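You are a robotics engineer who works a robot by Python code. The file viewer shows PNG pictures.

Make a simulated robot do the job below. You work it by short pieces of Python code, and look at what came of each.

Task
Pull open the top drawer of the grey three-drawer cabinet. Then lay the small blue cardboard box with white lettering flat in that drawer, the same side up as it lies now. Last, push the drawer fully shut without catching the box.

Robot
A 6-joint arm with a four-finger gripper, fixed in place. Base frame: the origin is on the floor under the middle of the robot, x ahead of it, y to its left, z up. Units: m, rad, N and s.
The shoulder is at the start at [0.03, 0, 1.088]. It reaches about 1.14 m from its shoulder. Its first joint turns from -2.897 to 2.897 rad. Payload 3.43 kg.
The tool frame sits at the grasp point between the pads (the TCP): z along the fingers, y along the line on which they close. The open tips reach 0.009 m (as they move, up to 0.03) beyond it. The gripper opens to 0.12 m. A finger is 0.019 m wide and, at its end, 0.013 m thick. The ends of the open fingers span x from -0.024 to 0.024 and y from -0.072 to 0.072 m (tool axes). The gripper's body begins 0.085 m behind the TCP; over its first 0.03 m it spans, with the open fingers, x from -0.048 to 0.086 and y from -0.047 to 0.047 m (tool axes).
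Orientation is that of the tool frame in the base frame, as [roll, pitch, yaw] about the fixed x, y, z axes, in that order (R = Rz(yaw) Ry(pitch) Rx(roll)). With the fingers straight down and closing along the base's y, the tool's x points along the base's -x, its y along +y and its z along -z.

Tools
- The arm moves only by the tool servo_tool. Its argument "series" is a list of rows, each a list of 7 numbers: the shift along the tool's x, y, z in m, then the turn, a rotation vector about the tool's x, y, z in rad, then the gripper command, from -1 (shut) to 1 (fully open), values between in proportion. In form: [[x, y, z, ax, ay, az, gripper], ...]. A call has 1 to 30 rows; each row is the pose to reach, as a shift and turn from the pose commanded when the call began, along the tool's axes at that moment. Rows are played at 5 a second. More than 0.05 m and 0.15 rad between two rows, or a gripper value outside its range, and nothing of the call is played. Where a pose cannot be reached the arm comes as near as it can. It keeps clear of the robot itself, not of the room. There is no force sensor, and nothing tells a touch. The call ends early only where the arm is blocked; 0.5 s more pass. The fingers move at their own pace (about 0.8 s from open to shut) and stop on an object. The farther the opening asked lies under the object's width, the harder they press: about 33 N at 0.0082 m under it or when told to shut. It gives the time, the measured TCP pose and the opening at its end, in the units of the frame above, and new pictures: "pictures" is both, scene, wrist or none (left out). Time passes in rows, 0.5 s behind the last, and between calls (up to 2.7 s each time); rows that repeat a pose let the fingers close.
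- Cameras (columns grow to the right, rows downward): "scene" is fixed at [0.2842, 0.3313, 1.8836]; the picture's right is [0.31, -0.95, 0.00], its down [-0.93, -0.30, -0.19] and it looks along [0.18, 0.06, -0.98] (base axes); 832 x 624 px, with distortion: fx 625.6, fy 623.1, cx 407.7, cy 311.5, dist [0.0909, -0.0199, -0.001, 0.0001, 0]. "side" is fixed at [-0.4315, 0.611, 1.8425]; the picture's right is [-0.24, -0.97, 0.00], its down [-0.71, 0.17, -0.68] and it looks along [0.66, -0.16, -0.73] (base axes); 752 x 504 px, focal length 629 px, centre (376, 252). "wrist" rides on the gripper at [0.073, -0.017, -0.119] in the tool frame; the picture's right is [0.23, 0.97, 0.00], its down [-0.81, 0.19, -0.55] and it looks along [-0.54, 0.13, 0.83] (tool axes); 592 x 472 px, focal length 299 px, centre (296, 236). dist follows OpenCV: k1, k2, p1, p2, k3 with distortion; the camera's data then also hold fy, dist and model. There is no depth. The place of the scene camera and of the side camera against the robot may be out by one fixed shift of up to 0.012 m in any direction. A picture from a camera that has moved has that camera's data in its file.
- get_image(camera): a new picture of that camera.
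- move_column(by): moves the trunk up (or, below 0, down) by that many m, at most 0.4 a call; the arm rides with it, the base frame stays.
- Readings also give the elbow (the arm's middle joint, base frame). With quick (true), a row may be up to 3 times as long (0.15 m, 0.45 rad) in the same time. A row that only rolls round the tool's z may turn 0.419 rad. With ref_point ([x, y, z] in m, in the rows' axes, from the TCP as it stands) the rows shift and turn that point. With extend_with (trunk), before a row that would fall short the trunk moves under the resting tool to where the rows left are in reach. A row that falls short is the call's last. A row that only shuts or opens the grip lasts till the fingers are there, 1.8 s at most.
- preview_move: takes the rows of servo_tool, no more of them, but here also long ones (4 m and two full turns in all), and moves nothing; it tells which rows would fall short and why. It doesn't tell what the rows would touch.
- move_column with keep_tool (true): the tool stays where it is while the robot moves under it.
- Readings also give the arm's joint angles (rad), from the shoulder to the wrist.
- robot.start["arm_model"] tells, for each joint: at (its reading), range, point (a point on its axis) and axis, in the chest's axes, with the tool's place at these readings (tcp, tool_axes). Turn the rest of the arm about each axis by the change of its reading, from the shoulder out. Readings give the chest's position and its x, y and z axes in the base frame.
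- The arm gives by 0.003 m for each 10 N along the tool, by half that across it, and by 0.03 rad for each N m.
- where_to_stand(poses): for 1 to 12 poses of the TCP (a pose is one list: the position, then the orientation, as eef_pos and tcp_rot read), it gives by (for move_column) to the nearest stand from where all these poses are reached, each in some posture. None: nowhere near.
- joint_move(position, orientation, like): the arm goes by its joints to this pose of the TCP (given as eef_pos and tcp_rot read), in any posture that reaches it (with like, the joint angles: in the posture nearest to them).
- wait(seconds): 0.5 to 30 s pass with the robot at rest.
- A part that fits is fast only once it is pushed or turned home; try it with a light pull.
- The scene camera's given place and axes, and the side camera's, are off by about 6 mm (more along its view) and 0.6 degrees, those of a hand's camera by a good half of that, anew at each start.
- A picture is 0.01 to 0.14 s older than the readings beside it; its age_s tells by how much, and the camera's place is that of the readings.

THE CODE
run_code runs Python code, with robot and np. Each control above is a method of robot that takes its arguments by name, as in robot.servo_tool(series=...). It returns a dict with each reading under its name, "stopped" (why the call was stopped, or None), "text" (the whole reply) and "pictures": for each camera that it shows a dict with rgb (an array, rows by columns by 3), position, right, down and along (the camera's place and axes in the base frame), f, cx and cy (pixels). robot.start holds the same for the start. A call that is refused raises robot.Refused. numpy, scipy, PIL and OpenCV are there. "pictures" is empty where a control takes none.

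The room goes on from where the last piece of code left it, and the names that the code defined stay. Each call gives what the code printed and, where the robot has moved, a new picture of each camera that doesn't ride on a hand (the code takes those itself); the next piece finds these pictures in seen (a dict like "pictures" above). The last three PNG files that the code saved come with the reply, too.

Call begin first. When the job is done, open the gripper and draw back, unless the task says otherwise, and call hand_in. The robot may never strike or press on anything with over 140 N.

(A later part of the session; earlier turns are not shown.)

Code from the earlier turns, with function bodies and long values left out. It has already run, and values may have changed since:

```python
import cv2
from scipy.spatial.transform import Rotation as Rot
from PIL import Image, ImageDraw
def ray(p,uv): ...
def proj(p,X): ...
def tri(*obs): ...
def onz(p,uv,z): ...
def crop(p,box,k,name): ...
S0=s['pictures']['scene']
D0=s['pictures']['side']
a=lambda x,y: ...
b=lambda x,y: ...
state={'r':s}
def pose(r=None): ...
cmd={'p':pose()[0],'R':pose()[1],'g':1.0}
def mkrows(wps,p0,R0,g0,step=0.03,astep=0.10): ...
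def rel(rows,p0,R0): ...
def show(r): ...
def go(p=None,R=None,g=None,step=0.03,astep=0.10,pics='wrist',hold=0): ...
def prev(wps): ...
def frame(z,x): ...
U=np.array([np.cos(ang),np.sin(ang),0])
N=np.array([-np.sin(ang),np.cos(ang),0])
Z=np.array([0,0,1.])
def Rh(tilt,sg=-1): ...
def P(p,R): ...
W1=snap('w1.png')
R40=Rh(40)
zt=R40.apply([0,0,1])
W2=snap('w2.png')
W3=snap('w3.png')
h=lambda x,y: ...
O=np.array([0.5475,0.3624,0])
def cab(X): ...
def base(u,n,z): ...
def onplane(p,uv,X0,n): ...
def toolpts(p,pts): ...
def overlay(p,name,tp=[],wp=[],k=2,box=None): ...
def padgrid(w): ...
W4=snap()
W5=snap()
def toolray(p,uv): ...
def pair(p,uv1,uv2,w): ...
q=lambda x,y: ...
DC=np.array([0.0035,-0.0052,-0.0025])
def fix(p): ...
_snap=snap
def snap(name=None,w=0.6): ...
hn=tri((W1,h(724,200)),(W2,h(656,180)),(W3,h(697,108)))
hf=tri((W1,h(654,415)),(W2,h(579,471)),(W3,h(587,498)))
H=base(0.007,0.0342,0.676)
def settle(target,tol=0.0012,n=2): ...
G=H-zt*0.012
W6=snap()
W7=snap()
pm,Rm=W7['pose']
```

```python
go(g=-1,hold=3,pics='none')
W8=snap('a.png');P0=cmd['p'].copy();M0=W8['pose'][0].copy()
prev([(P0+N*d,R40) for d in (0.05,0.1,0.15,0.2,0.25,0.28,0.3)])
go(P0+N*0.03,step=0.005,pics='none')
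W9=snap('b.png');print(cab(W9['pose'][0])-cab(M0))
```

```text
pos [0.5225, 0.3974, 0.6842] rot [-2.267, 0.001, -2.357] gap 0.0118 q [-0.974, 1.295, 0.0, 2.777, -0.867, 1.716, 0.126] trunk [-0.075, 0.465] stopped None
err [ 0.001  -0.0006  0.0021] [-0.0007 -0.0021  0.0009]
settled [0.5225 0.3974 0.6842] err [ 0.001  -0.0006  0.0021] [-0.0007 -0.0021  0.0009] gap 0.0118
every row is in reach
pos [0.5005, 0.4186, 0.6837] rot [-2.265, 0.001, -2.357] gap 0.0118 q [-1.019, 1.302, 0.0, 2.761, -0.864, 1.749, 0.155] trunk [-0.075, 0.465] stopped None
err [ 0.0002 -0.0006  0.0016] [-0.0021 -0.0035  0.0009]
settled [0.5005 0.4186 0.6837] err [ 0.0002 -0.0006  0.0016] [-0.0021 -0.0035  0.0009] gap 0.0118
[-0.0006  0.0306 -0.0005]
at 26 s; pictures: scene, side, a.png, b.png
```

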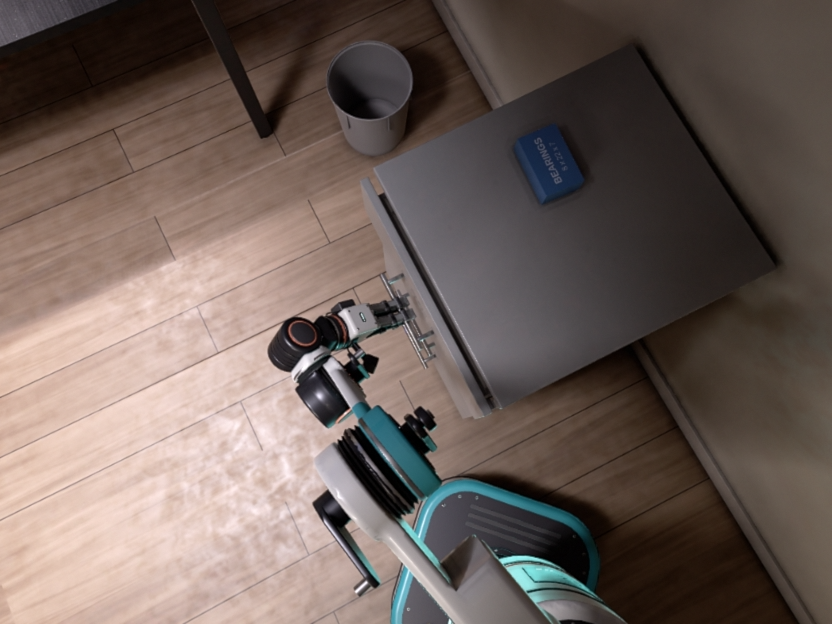

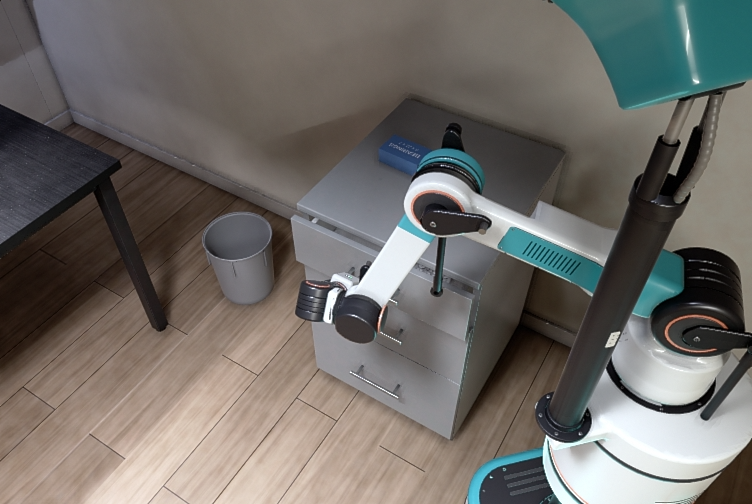

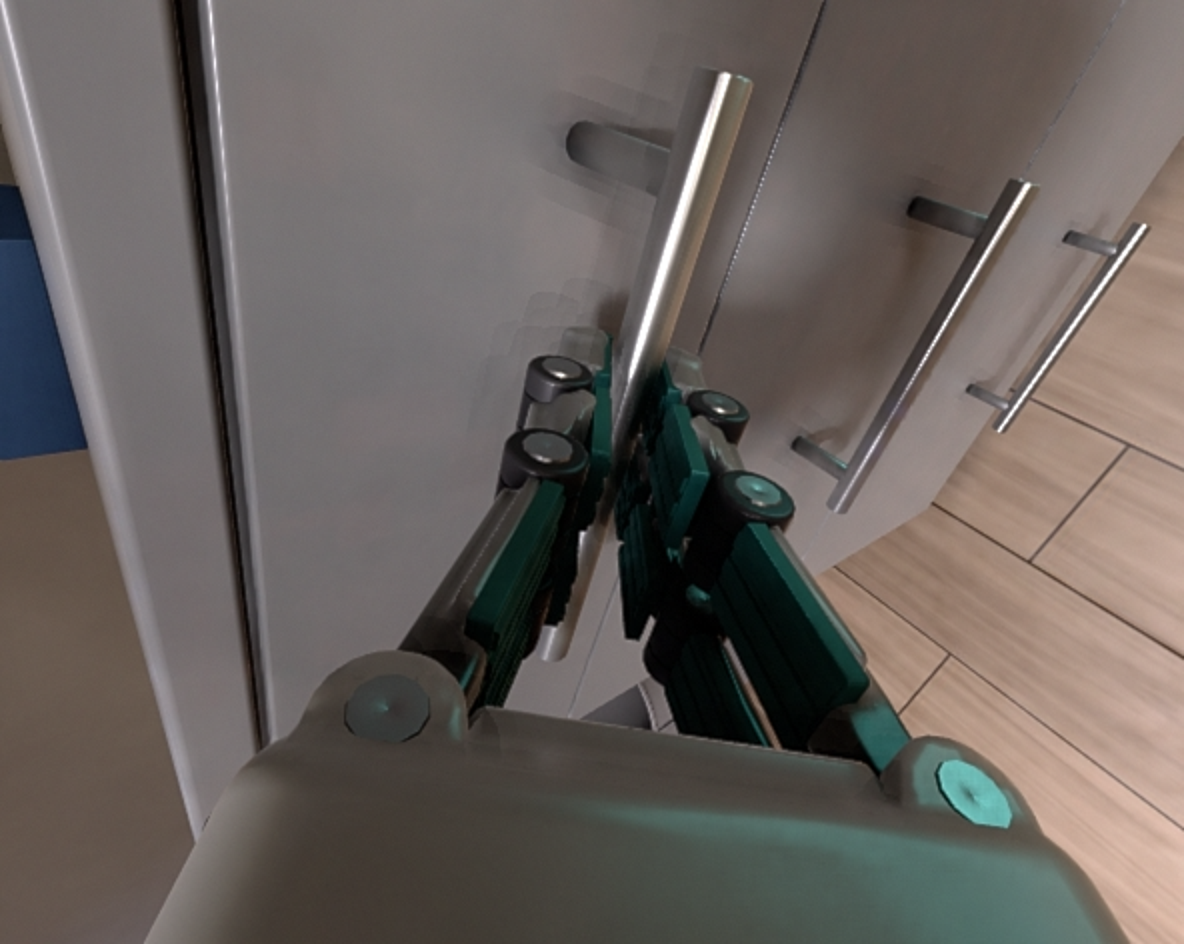

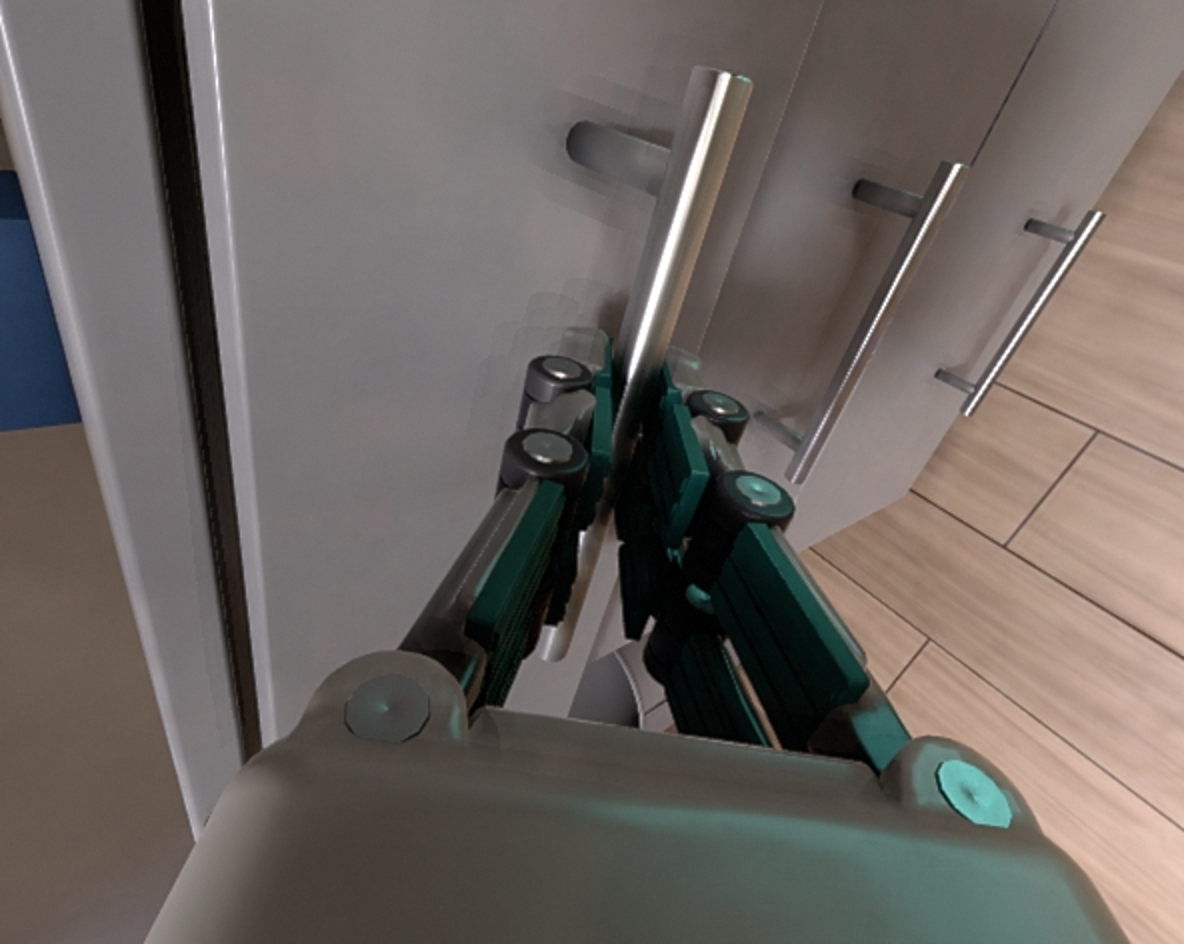

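```python
for d in (0.10,0.15,0.19,0.22):
    r=go(P0+N*d,step=0.008,pics='none')
    e=cab(pose(r)[0])-cab(M0)-np.array([0,d,0]);print(d,'lag',e)
    if r['stopped'] or np.linalg.norm(e)>0.006: break
W10=snap('a.png')
```

```text
pos [0.4511, 0.4681, 0.6845] rot [-2.263, 0.001, -2.358] gap 0.0118 q [-1.124, 1.318, 0.0, 2.712, -0.85, 1.827, 0.225] trunk [-0.075, 0.465] stopped None
err [ 0.0002 -0.0007  0.0024] [-0.0035 -0.0049 -0.0001]
0.1 lag [-0.0007  0.0005  0.0003]
pos [0.4165, 0.5034, 0.6851] rot [-2.261, -0.002, -2.362] gap 0.011 q [-1.192, 1.339, 0.0, 2.663, -0.836, 1.88, 0.272] trunk [-0.075, 0.465] stopped None
err [ 0.0009 -0.0008  0.003 ] [-0.007  -0.0042 -0.0041]
0.15 lag [-3.e-04 -1.e-04  9.e-04]
pos [0.3865, 0.5327, 0.6839] rot [-2.261, -0.002, -2.362] gap 0.011 q [-1.244, 1.36, 0.0, 2.618, -0.824, 1.92, 0.311] trunk [-0.075, 0.465] stopped None
err [-0.0009  0.0001  0.0018] [-0.007  -0.0042 -0.0041]
0.19 lag [-0.0008  0.0019 -0.0003]
pos [0.3646, 0.5534, 0.6838] rot [-2.261, -0.002, -2.362] gap 0.0115 q [-1.281, 1.377, 0.0, 2.581, -0.813, 1.948, 0.337] trunk [-0.075, 0.465] stopped None
err [-0.0016 -0.0004  0.0017] [-0.007  -0.0042 -0.0041]
0.22 lag [-0.0017  0.002  -0.0004]
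settled [0.3646 0.5534 0.6838] err [-0.0016 -0.0004  0.0017] [-0.007  -0.0042 -0.0041] gap 0.0115
at 33 s; pictures: scene, side, a.png
```

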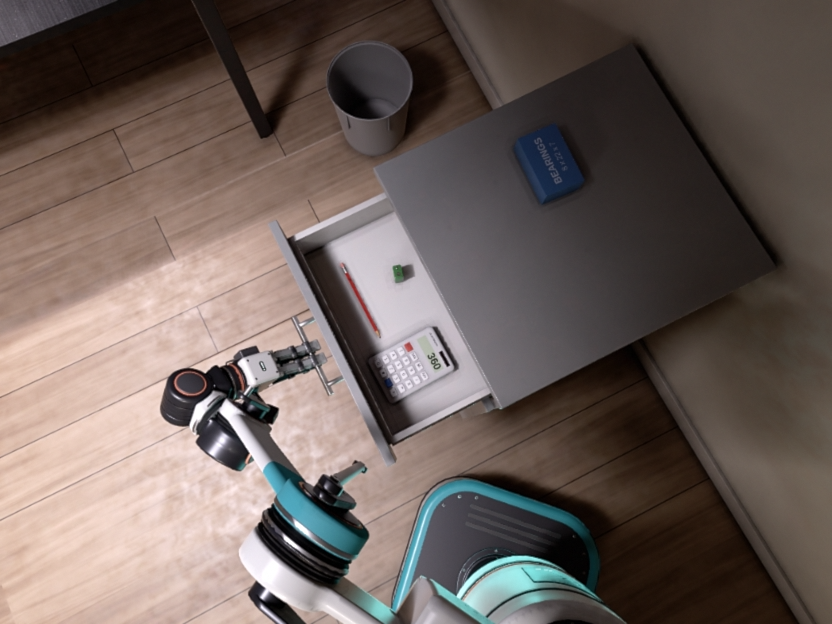

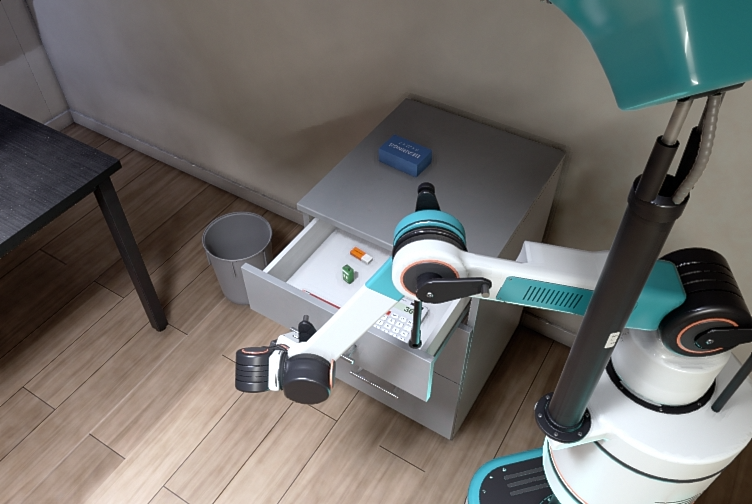

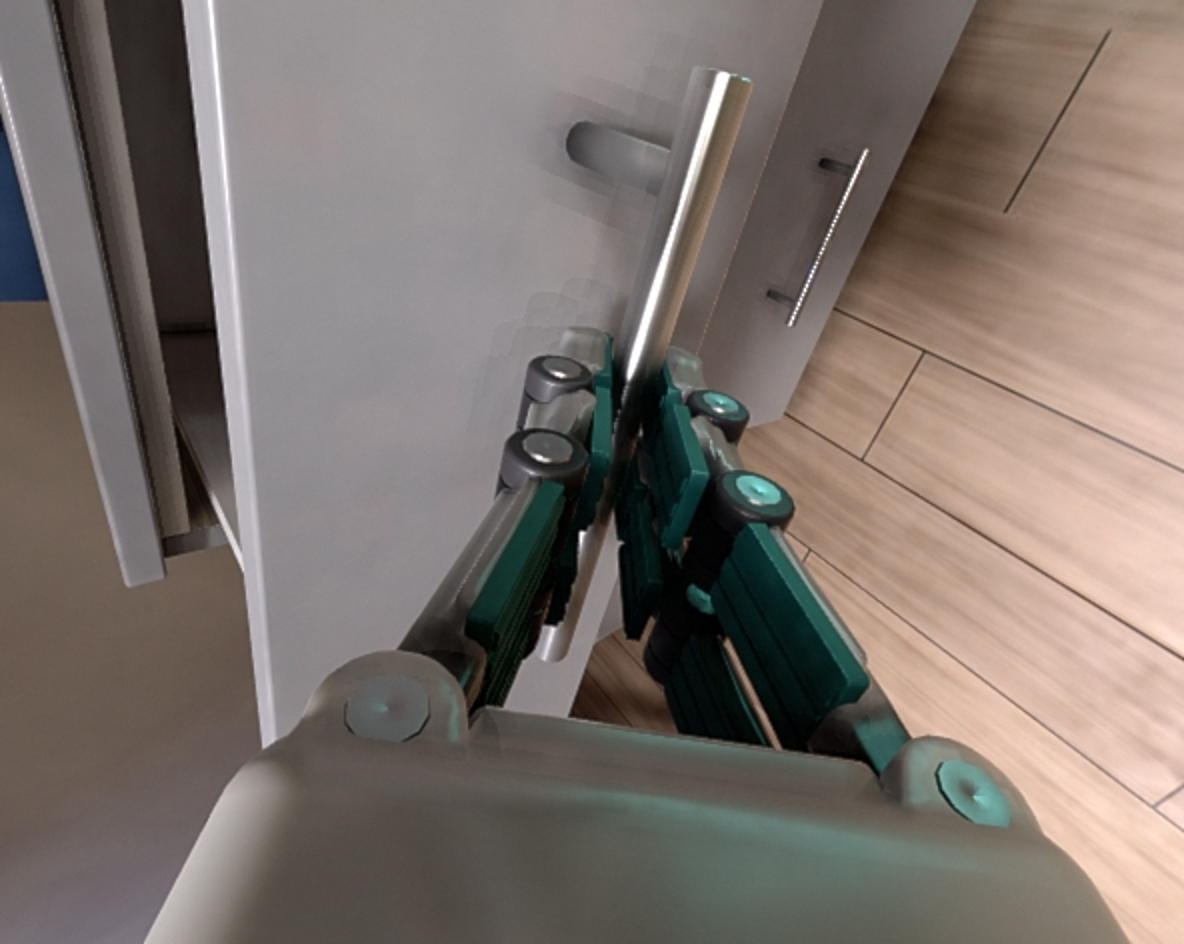

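```python
for d in (0.24,0.26,0.28):
    r=go(P0+N*d,step=0.005,pics='none')
    e=cab(pose(r)[0])-cab(M0)-np.array([0,d,0]);print(d,'lag',e)
    if r['stopped'] or np.linalg.norm(e)>0.005: break
W10=snap()
S1=robot.get_image(camera='scene')['pictures']['scene'];D1=robot.get_image(camera='side')['pictures']['side']
crop(S1,(220,150,520,510),4,'a.png');crop(D1,(210,180,500,430),4,'b.png')
```

```text
pos [0.3525, 0.5683, 0.6843] rot [-2.261, -0.002, -2.362] gap 0.0112 q [-1.307, 1.391, 0.0, 2.553, -0.806, 1.965, 0.356] trunk [-0.075, 0.465] stopped None
err [0.0004 0.0003 0.0022] [-0.007  -0.0042 -0.0041]
0.24 lag [2.0e-04 1.1e-03 1.0e-04]
pos [0.3382, 0.5819, 0.6852] rot [-2.261, -0.002, -2.362] gap 0.0112 q [-1.33, 1.407, 0.0, 2.524, -0.799, 1.983, 0.374] trunk [-0.075, 0.465] stopped None
err [ 0.0003 -0.0002  0.0031] [-0.007  -0.0042 -0.0041]
0.26 lag [-0.0003  0.0008  0.001 ]
pos [0.3229, 0.5948, 0.6839] rot [-2.261, -0.002, -2.362] gap 0.0112 q [-1.353, 1.424, 0.0, 2.494, -0.792, 2.0, 0.391] trunk [-0.075, 0.465] stopped None
err [-0.0009 -0.0015  0.0018] [-0.007  -0.0042 -0.0041]
0.28 lag [-0.002   0.0008 -0.0003]
settled [0.3229 0.5948 0.6839] err [-0.0009 -0.0015  0.0018] [-0.007  -0.0042 -0.0041] gap 0.0112
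at 38 s; pictures: scene, side, a.png, b.png
```

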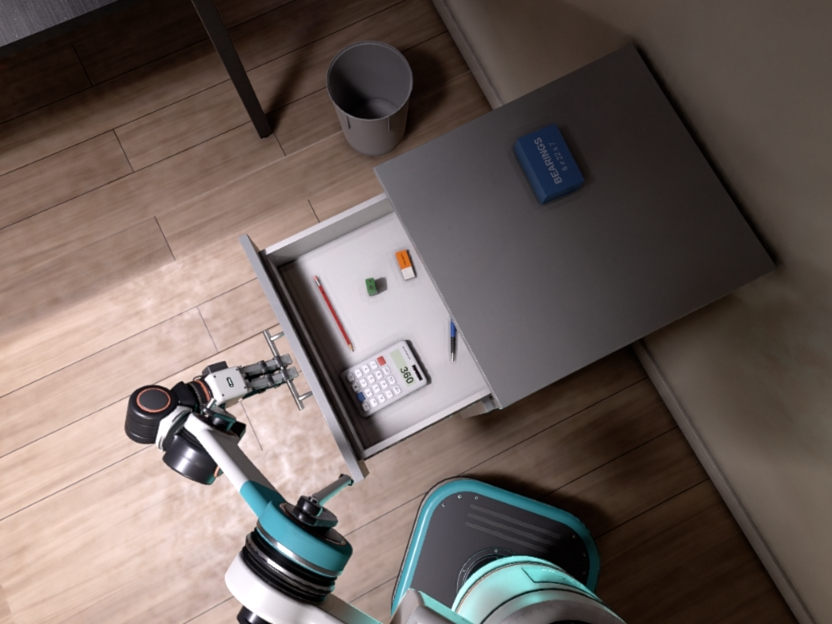

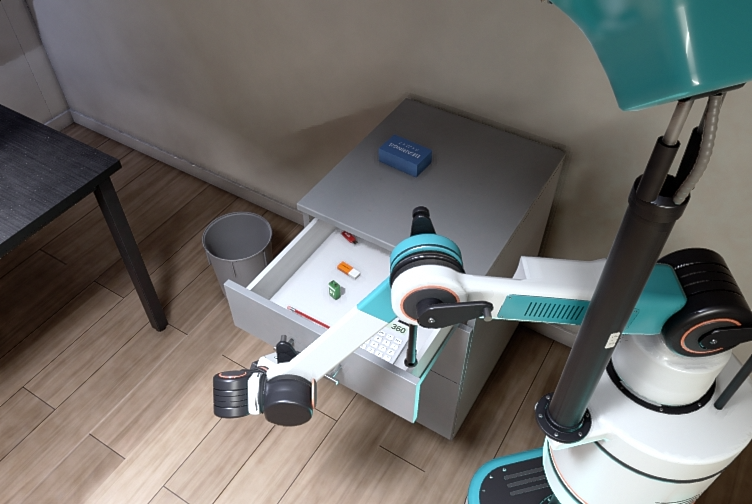

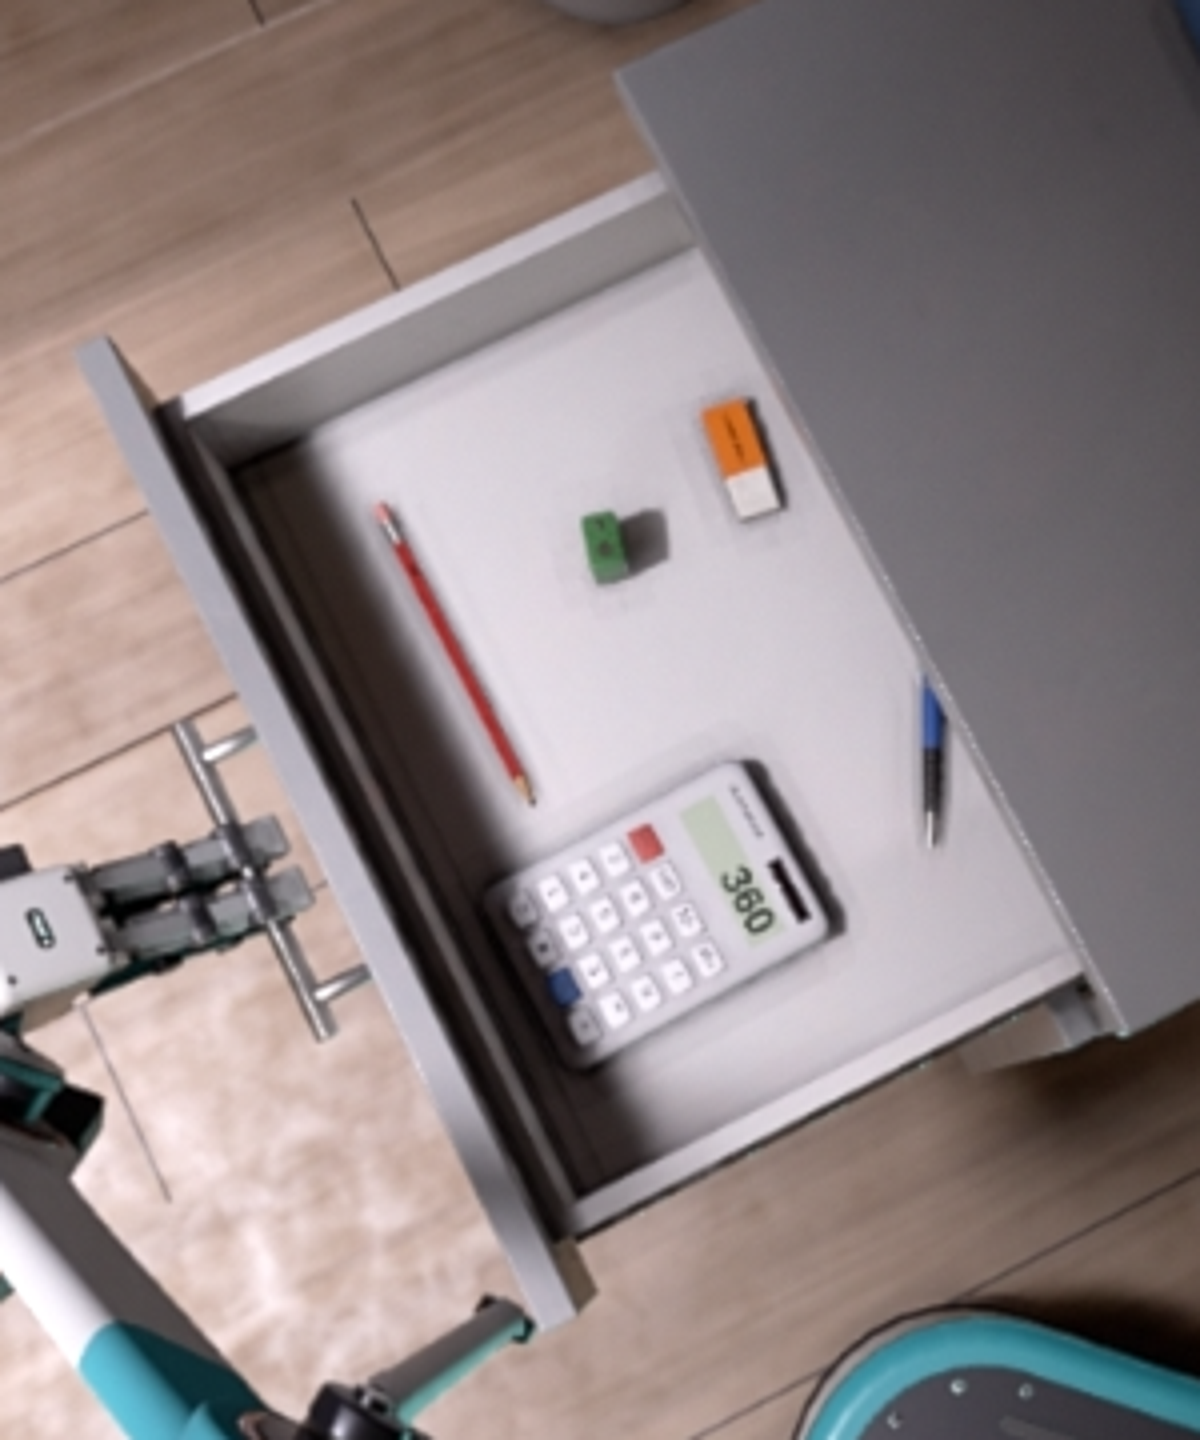

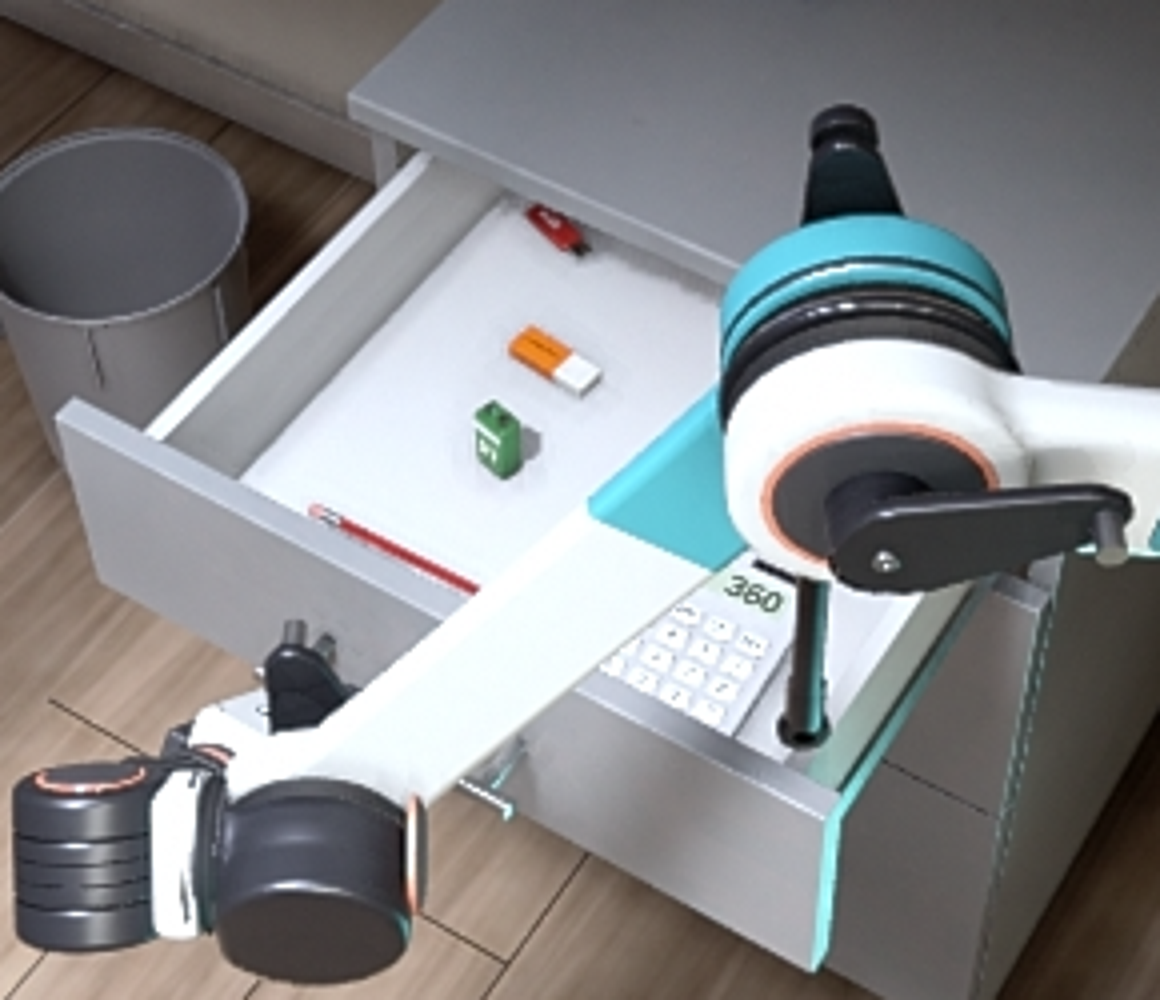

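```python
from scipy.optimize import least_squares
A1=lambda x,y:(220+(x+.5)/4-.5,150+(y+.5)/4-.5)
B1=lambda x,y:(210+(x+.5)/4-.5,180+(y+.5)/4-.5)
OP=0.281
known=[(base(-0.0755,0.0342,0.676),a(282,1030),b(402,676)),
(base(0.0897,0.0342,0.676),a(167,803),b(224,592)),
(base(-0.0755,0.0342+OP,0.676),A1(326,1037),B1(510,812)),
(base(0.0897,0.0342+OP,0.676),A1(182,722),None),
(base(-0.238,-0.0045,0.777),a(486,1226),b(628,641)),
(base(0.2525,-0.0045,0.777),a(102,503),b(82,403)),
(base(0.049,-0.2461,0.818),a(620,587),None),
(base(0.0458,-0.3198,0.818),a(733,541),None),
(base(-0.238,-0.0045,0.045),a(370,1254),b(543,1108))]
def adj(p,x):
    o=dict(p);R=Rot.from_rotvec(x[3:6]);o['position']=np.array(p['position'])+x[:3]
    for k in('right','down','along'):o[k]=R.apply(p[k])
    return o
def fit(p,i):
    def f(x):
        c=adj(p,x);return np.concatenate([(proj(c,k[0])[0]-k[i])/0.8 for k in known if k[i] is not None]+[x[:3]/0.012,x[3:]/0.012])
    o=least_squares(f,np.zeros(6));print(o.x.round(4),o.fun.round(1));return o.x
xs=fit(S0,1);xd=fit(D0,2)
Sc=adj(S1,xs);Dc=adj(D1,xd)
for nm,u1,u2 in [('pencil end',A1(383,507),B1(312,512)),('battery top',A1(602,538),B1(497,412)),('eraser far-front top',A1(702,409),B1(508,345)),('eraser near back',A1(781,510),B1(602,372)),('front far top',A1(73,350),B1(56,416)),('front near top',A1(540,1330),B1(826,817)),('rod end',A1(505,1318),B1(803,730))]:
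    X=tri((Sc,u1),(Dc,u2));print(nm,cab(X[0]),X[1])
```

```text
[ 0.0041 -0.002  -0.019  -0.001  -0.0005 -0.002 ] [ 0.7 -1.6  0.2  0.4 -0.3  0.  -1.   1.6 -1.5 -2.2 -0.2  1.   0.9  1.4
  1.2 -0.4  0.  -0.1  0.3 -0.2 -1.6 -0.1 -0.  -0.2]
[ 0.0028  0.0028 -0.0121  0.0037  0.0015  0.0009] [-0.  -0.9  1.   0.1 -0.   0.6 -0.8  0.1  0.1  0.1 -0.3 -0.   0.2  0.2
 -1.   0.3  0.1  0.1]
pencil end [0.1585 0.1829 0.6313] [0.0008, 0.0008]
battery top [0.0814 0.094  0.6822] [0.0007, 0.0007]
eraser far-front top [0.1287 0.0163 0.6403] [0.0002, 0.0002]
eraser near back [0.064  0.0051 0.6418] [0.0012, 0.0012]
front far top [0.2517 0.2745 0.7564] [0.0002, 0.0002]
front near top [-0.2383  0.2749  0.7565] [0.0004, 0.0004]
rod end [-0.2251  0.2783  0.8268] [0.0003, 0.0003]
at 38 s; pictures: none, as the robot has not moved
```

```python
def rect(p,z,name,ur=(-0.27,0.28),nr=(-0.15,0.31),res=0.0005,boxes=[]):
    us=np.arange(ur[1],ur[0],-res);ns=np.arange(nr[0],nr[1],res)
    uu,nn=np.meshgrid(us,ns)
    X=O+uu[...,None]*U+nn[...,None]*N+z*Z
    Xc=X-p['position'];c=np.stack([Xc@p['right'],Xc@p['down'],Xc@p['along']],-1)
    x=c[...,0]/c[...,2];y=c[...,1]/c[...,2]
    if 'dist' in p:
        k1,k2,p1,p2,_=p['dist'];r2=x*x+y*y;f=1+k1*r2+k2*r2*r2
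        x,y=x*f+2*p1*x*y+p2*(r2+2*x*x),y*f+p1*(r2+2*y*y)+2*p2*x*y
    mx=(x*p['f']+p['cx']).astype(np.float32);my=(y*p.get('fy',p['f'])+p['cy']).astype(np.float32)
    im=Image.fromarray(cv2.remap(p['rgb'],mx,my,cv2.INTER_CUBIC));d=ImageDraw.Draw(im,'RGBA')
    T=lambda u,n:((ur[1]-u)/res,(n-nr[0])/res)
    for u in np.arange(np.ceil(ur[0]/0.05)*0.05,ur[1],0.05):
        d.line([T(u,nr[0]),T(u,nr[1])],fill=(0,255,255,90));d.text((T(u,0)[0]+2,2),'u%.2f'%u,fill='yellow')
    for n in np.arange(np.ceil(nr[0]/0.05)*0.05,nr[1],0.05):
        d.line([T(ur[0],n),T(ur[1],n)],fill=(0,255,255,90));d.text((2,T(0,n)[1]+2),'n%.2f'%n,fill='yellow')
    for bx in boxes: d.line([T(*q) for q in list(bx)+[bx[0]]],fill=(255,0,255,255))
    im.save(name);return im
rect(Sc,0.629,'a.png');rect(Dc,0.629,'b.png')
```

```text
at 38 s; pictures: a.png, b.png
```

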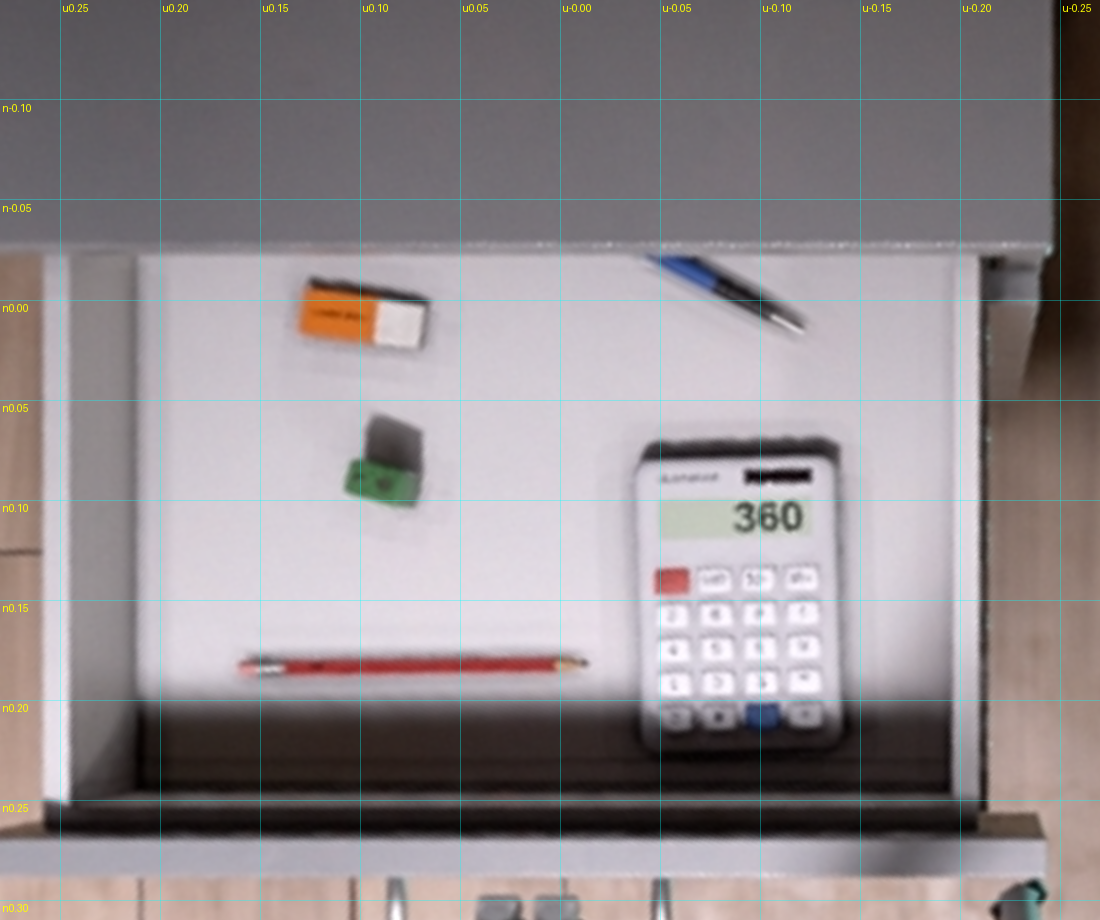

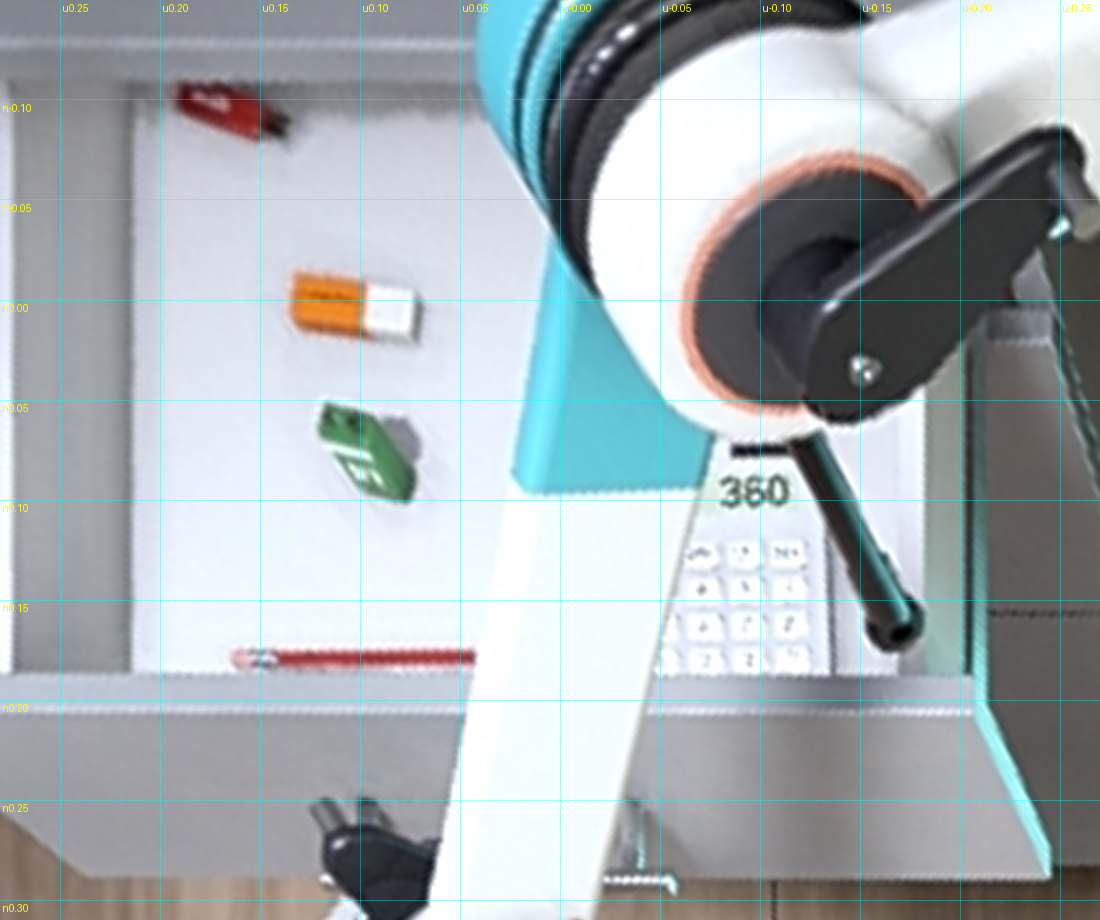

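```python
R50=Rh(50);zt5=R50.apply([0,0,1])
Bc=cmd['p']+zt*0.011   # commanded bar position
P5=Bc-zt5*0.011
r=prev([(P5,R50)]+[(P5+N*d,R50) for d in (0.03,0.06,0.08,0.1)])
if 'every row' in r['text']:
    go(g=-0.68,hold=2,pics='none')
    go(P5,R50,astep=0.04,pics='none')
    W11=snap('a.png')
```

```text
every row is in reach
pos [0.3229, 0.5965, 0.6829] rot [-2.268, 0.0, -2.359] gap 0.0191 q [-1.353, 1.421, 0.0, 2.498, -0.785, 1.995, 0.396] trunk [-0.075, 0.465] stopped None
err [-0.0009  0.0002  0.0008] [-0.0007 -0.0007 -0.0011]
pos [0.3243, 0.5942, 0.6864] rot [-2.446, 0.005, -2.362] gap 0.0191 q [-1.316, 1.325, 0.0, 2.529, -0.625, 1.899, 0.433] trunk [-0.075, 0.465] stopped None
err [-0.0005 -0.0011  0.003 ] [ 0.0053 -0.0018 -0.0041]
settled [0.3242 0.5945 0.6864] err [-0.0006 -0.0008  0.003 ] [ 0.0032 -0.0025 -0.0021] gap 0.0191
at 41 s; pictures: scene, side, a.png
```

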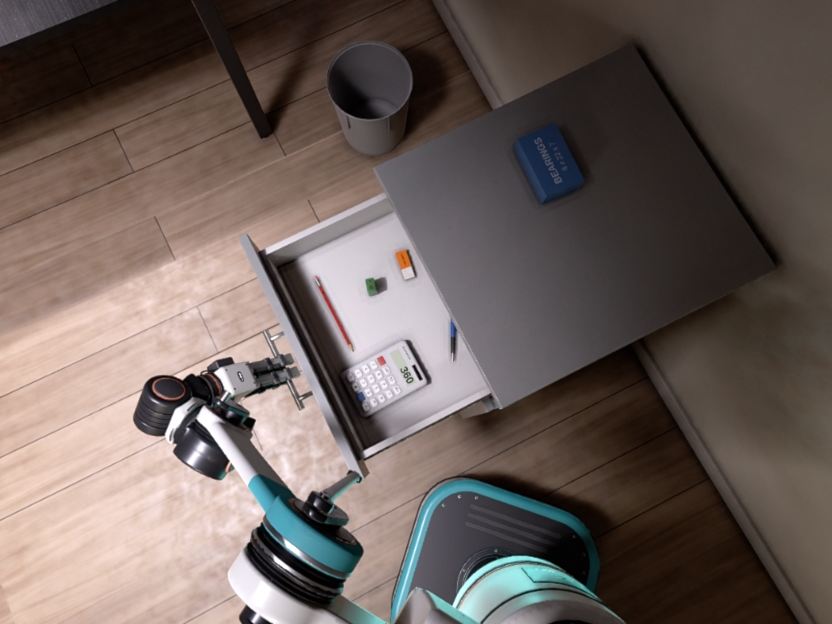

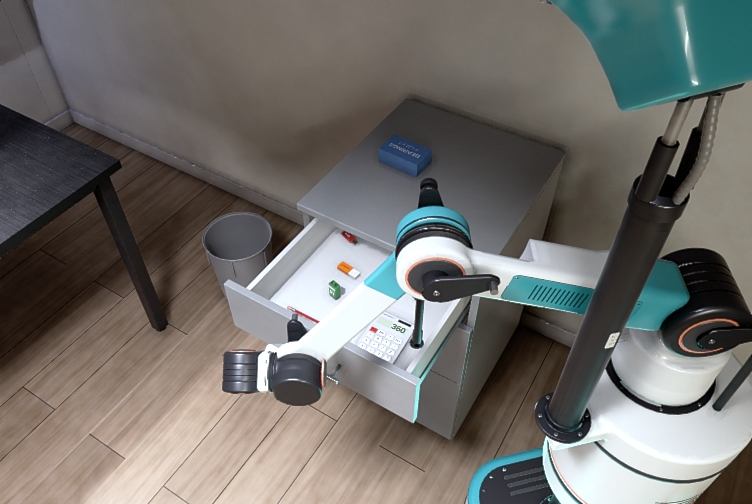

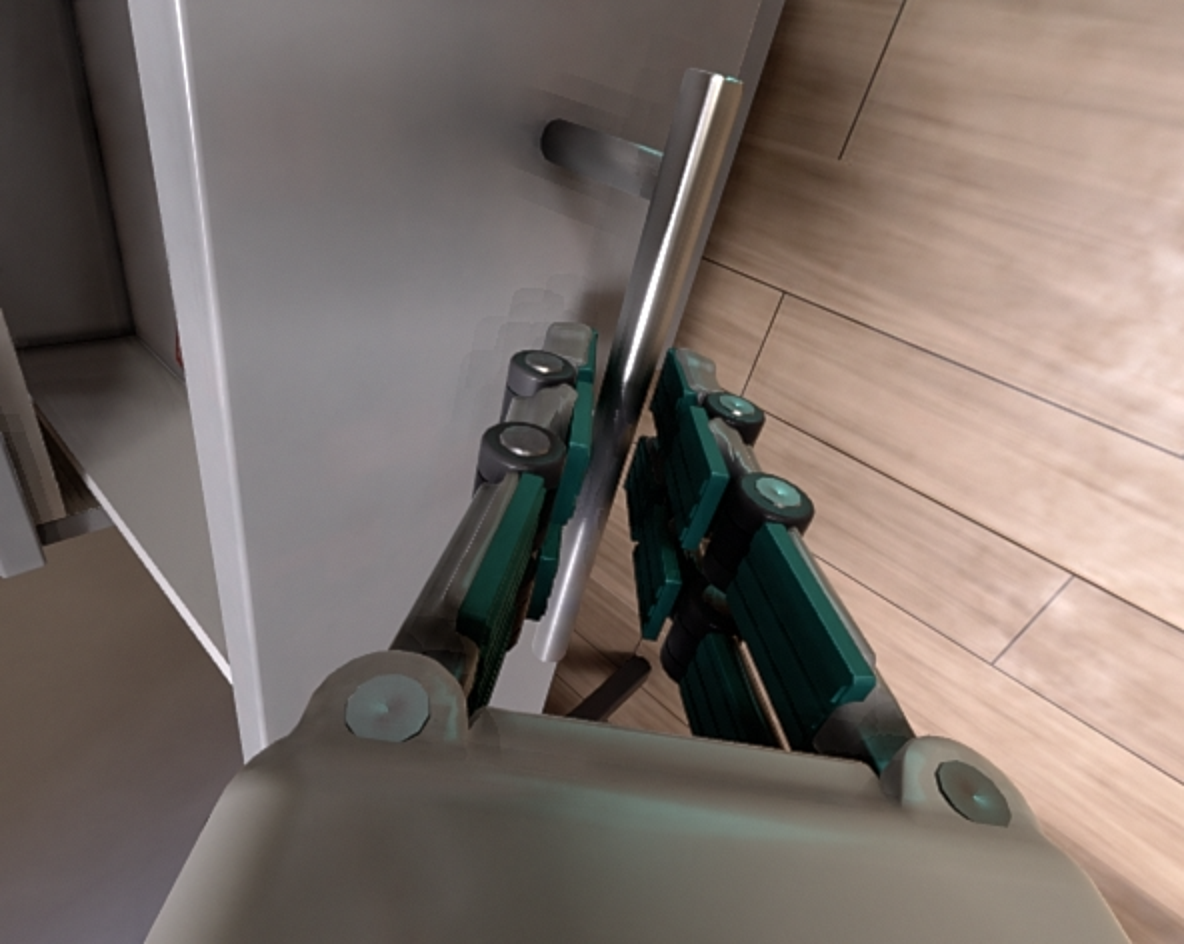

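```python
go(g=-1,hold=2,pics='none');M5=pose()[0].copy()
for d in np.arange(0.01,0.0701,0.01):
    r=go(P5+N*d,step=0.003,pics='none')
    e=cab(pose(r)[0])-cab(M5)-np.array([0,d,0]);print(round(d,3),'lag',e)
    if r['stopped'] or e[1]<-0.0035: break
W12=snap('c.png')
S2=adj(robot.get_image(camera='scene')['pictures']['scene'],xs);D2=adj(robot.get_image(camera='side')['pictures']['side'],xd)
rect(S2,0.629,'a.png',nr=(-0.1,0.38));rect(D2,0.629,'b.png',nr=(-0.15,0.33))
```

```text
pos [0.3237, 0.5946, 0.6865] rot [-2.444, 0.0, -2.359] gap 0.0117 q [-1.316, 1.325, 0.0, 2.525, -0.625, 1.901, 0.428] trunk [-0.075, 0.465] stopped None
err [-0.0011 -0.0007  0.0031] [ 0.0004  0.0004 -0.0011]
pos [0.3174, 0.6014, 0.6864] rot [-2.444, 0.0, -2.359] gap 0.0117 q [-1.328, 1.333, 0.0, 2.512, -0.623, 1.908, 0.436] trunk [-0.075, 0.465] stopped None
err [-0.0003 -0.001   0.003 ] [ 0.0004  0.0004 -0.0011]
0.01 lag [ 3.e-04 -8.e-04 -1.e-04]
pos [0.3106, 0.6091, 0.6863] rot [-2.444, 0.0, -2.359] gap 0.0117 q [-1.339, 1.34, 0.0, 2.498, -0.62, 1.915, 0.447] trunk [-0.075, 0.465] stopped None
err [-0.0001 -0.0004  0.0029] [ 0.0004  0.0004 -0.0011]
0.02 lag [ 0.0009 -0.0005 -0.0002]
pos [0.3028, 0.6168, 0.6848] rot [-2.444, 0.0, -2.359] gap 0.0117 q [-1.351, 1.353, 0.0, 2.482, -0.616, 1.922, 0.456] trunk [-0.075, 0.465] stopped None
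err [-0.0008  0.0002  0.0014] [ 0.0004  0.0004 -0.0011]
0.03 lag [ 0.0008  0.0004 -0.0017]
pos [0.2949, 0.6245, 0.6853] rot [-2.443, -0.001, -2.357] gap 0.0117 q [-1.363, 1.36, 0.0, 2.466, -0.613, 1.929, 0.466] trunk [-0.075, 0.465] stopped None
err [-0.0017  0.0008  0.0019] [-0.001   0.0004  0.0009]
0.04 lag [ 0.0007  0.0015 -0.0012]
pos [0.2877, 0.6286, 0.6863] rot [-2.444, -0.001, -2.358] gap 0.0117 q [-1.374, 1.368, 0.0, 2.452, -0.609, 1.934, 0.476] trunk [-0.075, 0.465] stopped None
err [-0.0018 -0.0022  0.0029] [-0.0003  0.0011 -0.0001]
0.05 lag [-0.0015 -0.0006 -0.0002]
pos [0.2817, 0.6368, 0.686] rot [-2.441, -0.001, -2.359] gap 0.0117 q [-1.386, 1.379, 0.0, 2.435, -0.606, 1.941, 0.485] trunk [-0.075, 0.465] stopped None
err [-0.0007 -0.001   0.0026] [-0.0024 -0.001  -0.0011]
0.06 lag [ 0.     -0.0005 -0.0005]
pos [0.2735, 0.6442, 0.6848] rot [-2.441, -0.001, -2.359] gap 0.0117 q [-1.396, 1.391, 0.0, 2.416, -0.602, 1.948, 0.496] trunk [-0.075, 0.465] stopped None
err [-0.0019 -0.0007  0.0014] [-0.0024 -0.001  -0.0011]
0.07 lag [-0.0006  0.0005 -0.0017]
settled [0.2735 0.6443 0.6848] err [-0.0019 -0.0006  0.0014] [-0.0024 -0.001  -0.0011] gap 0.0117
at 51 s; pictures: scene, side, c.png, a.png, b.png
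```

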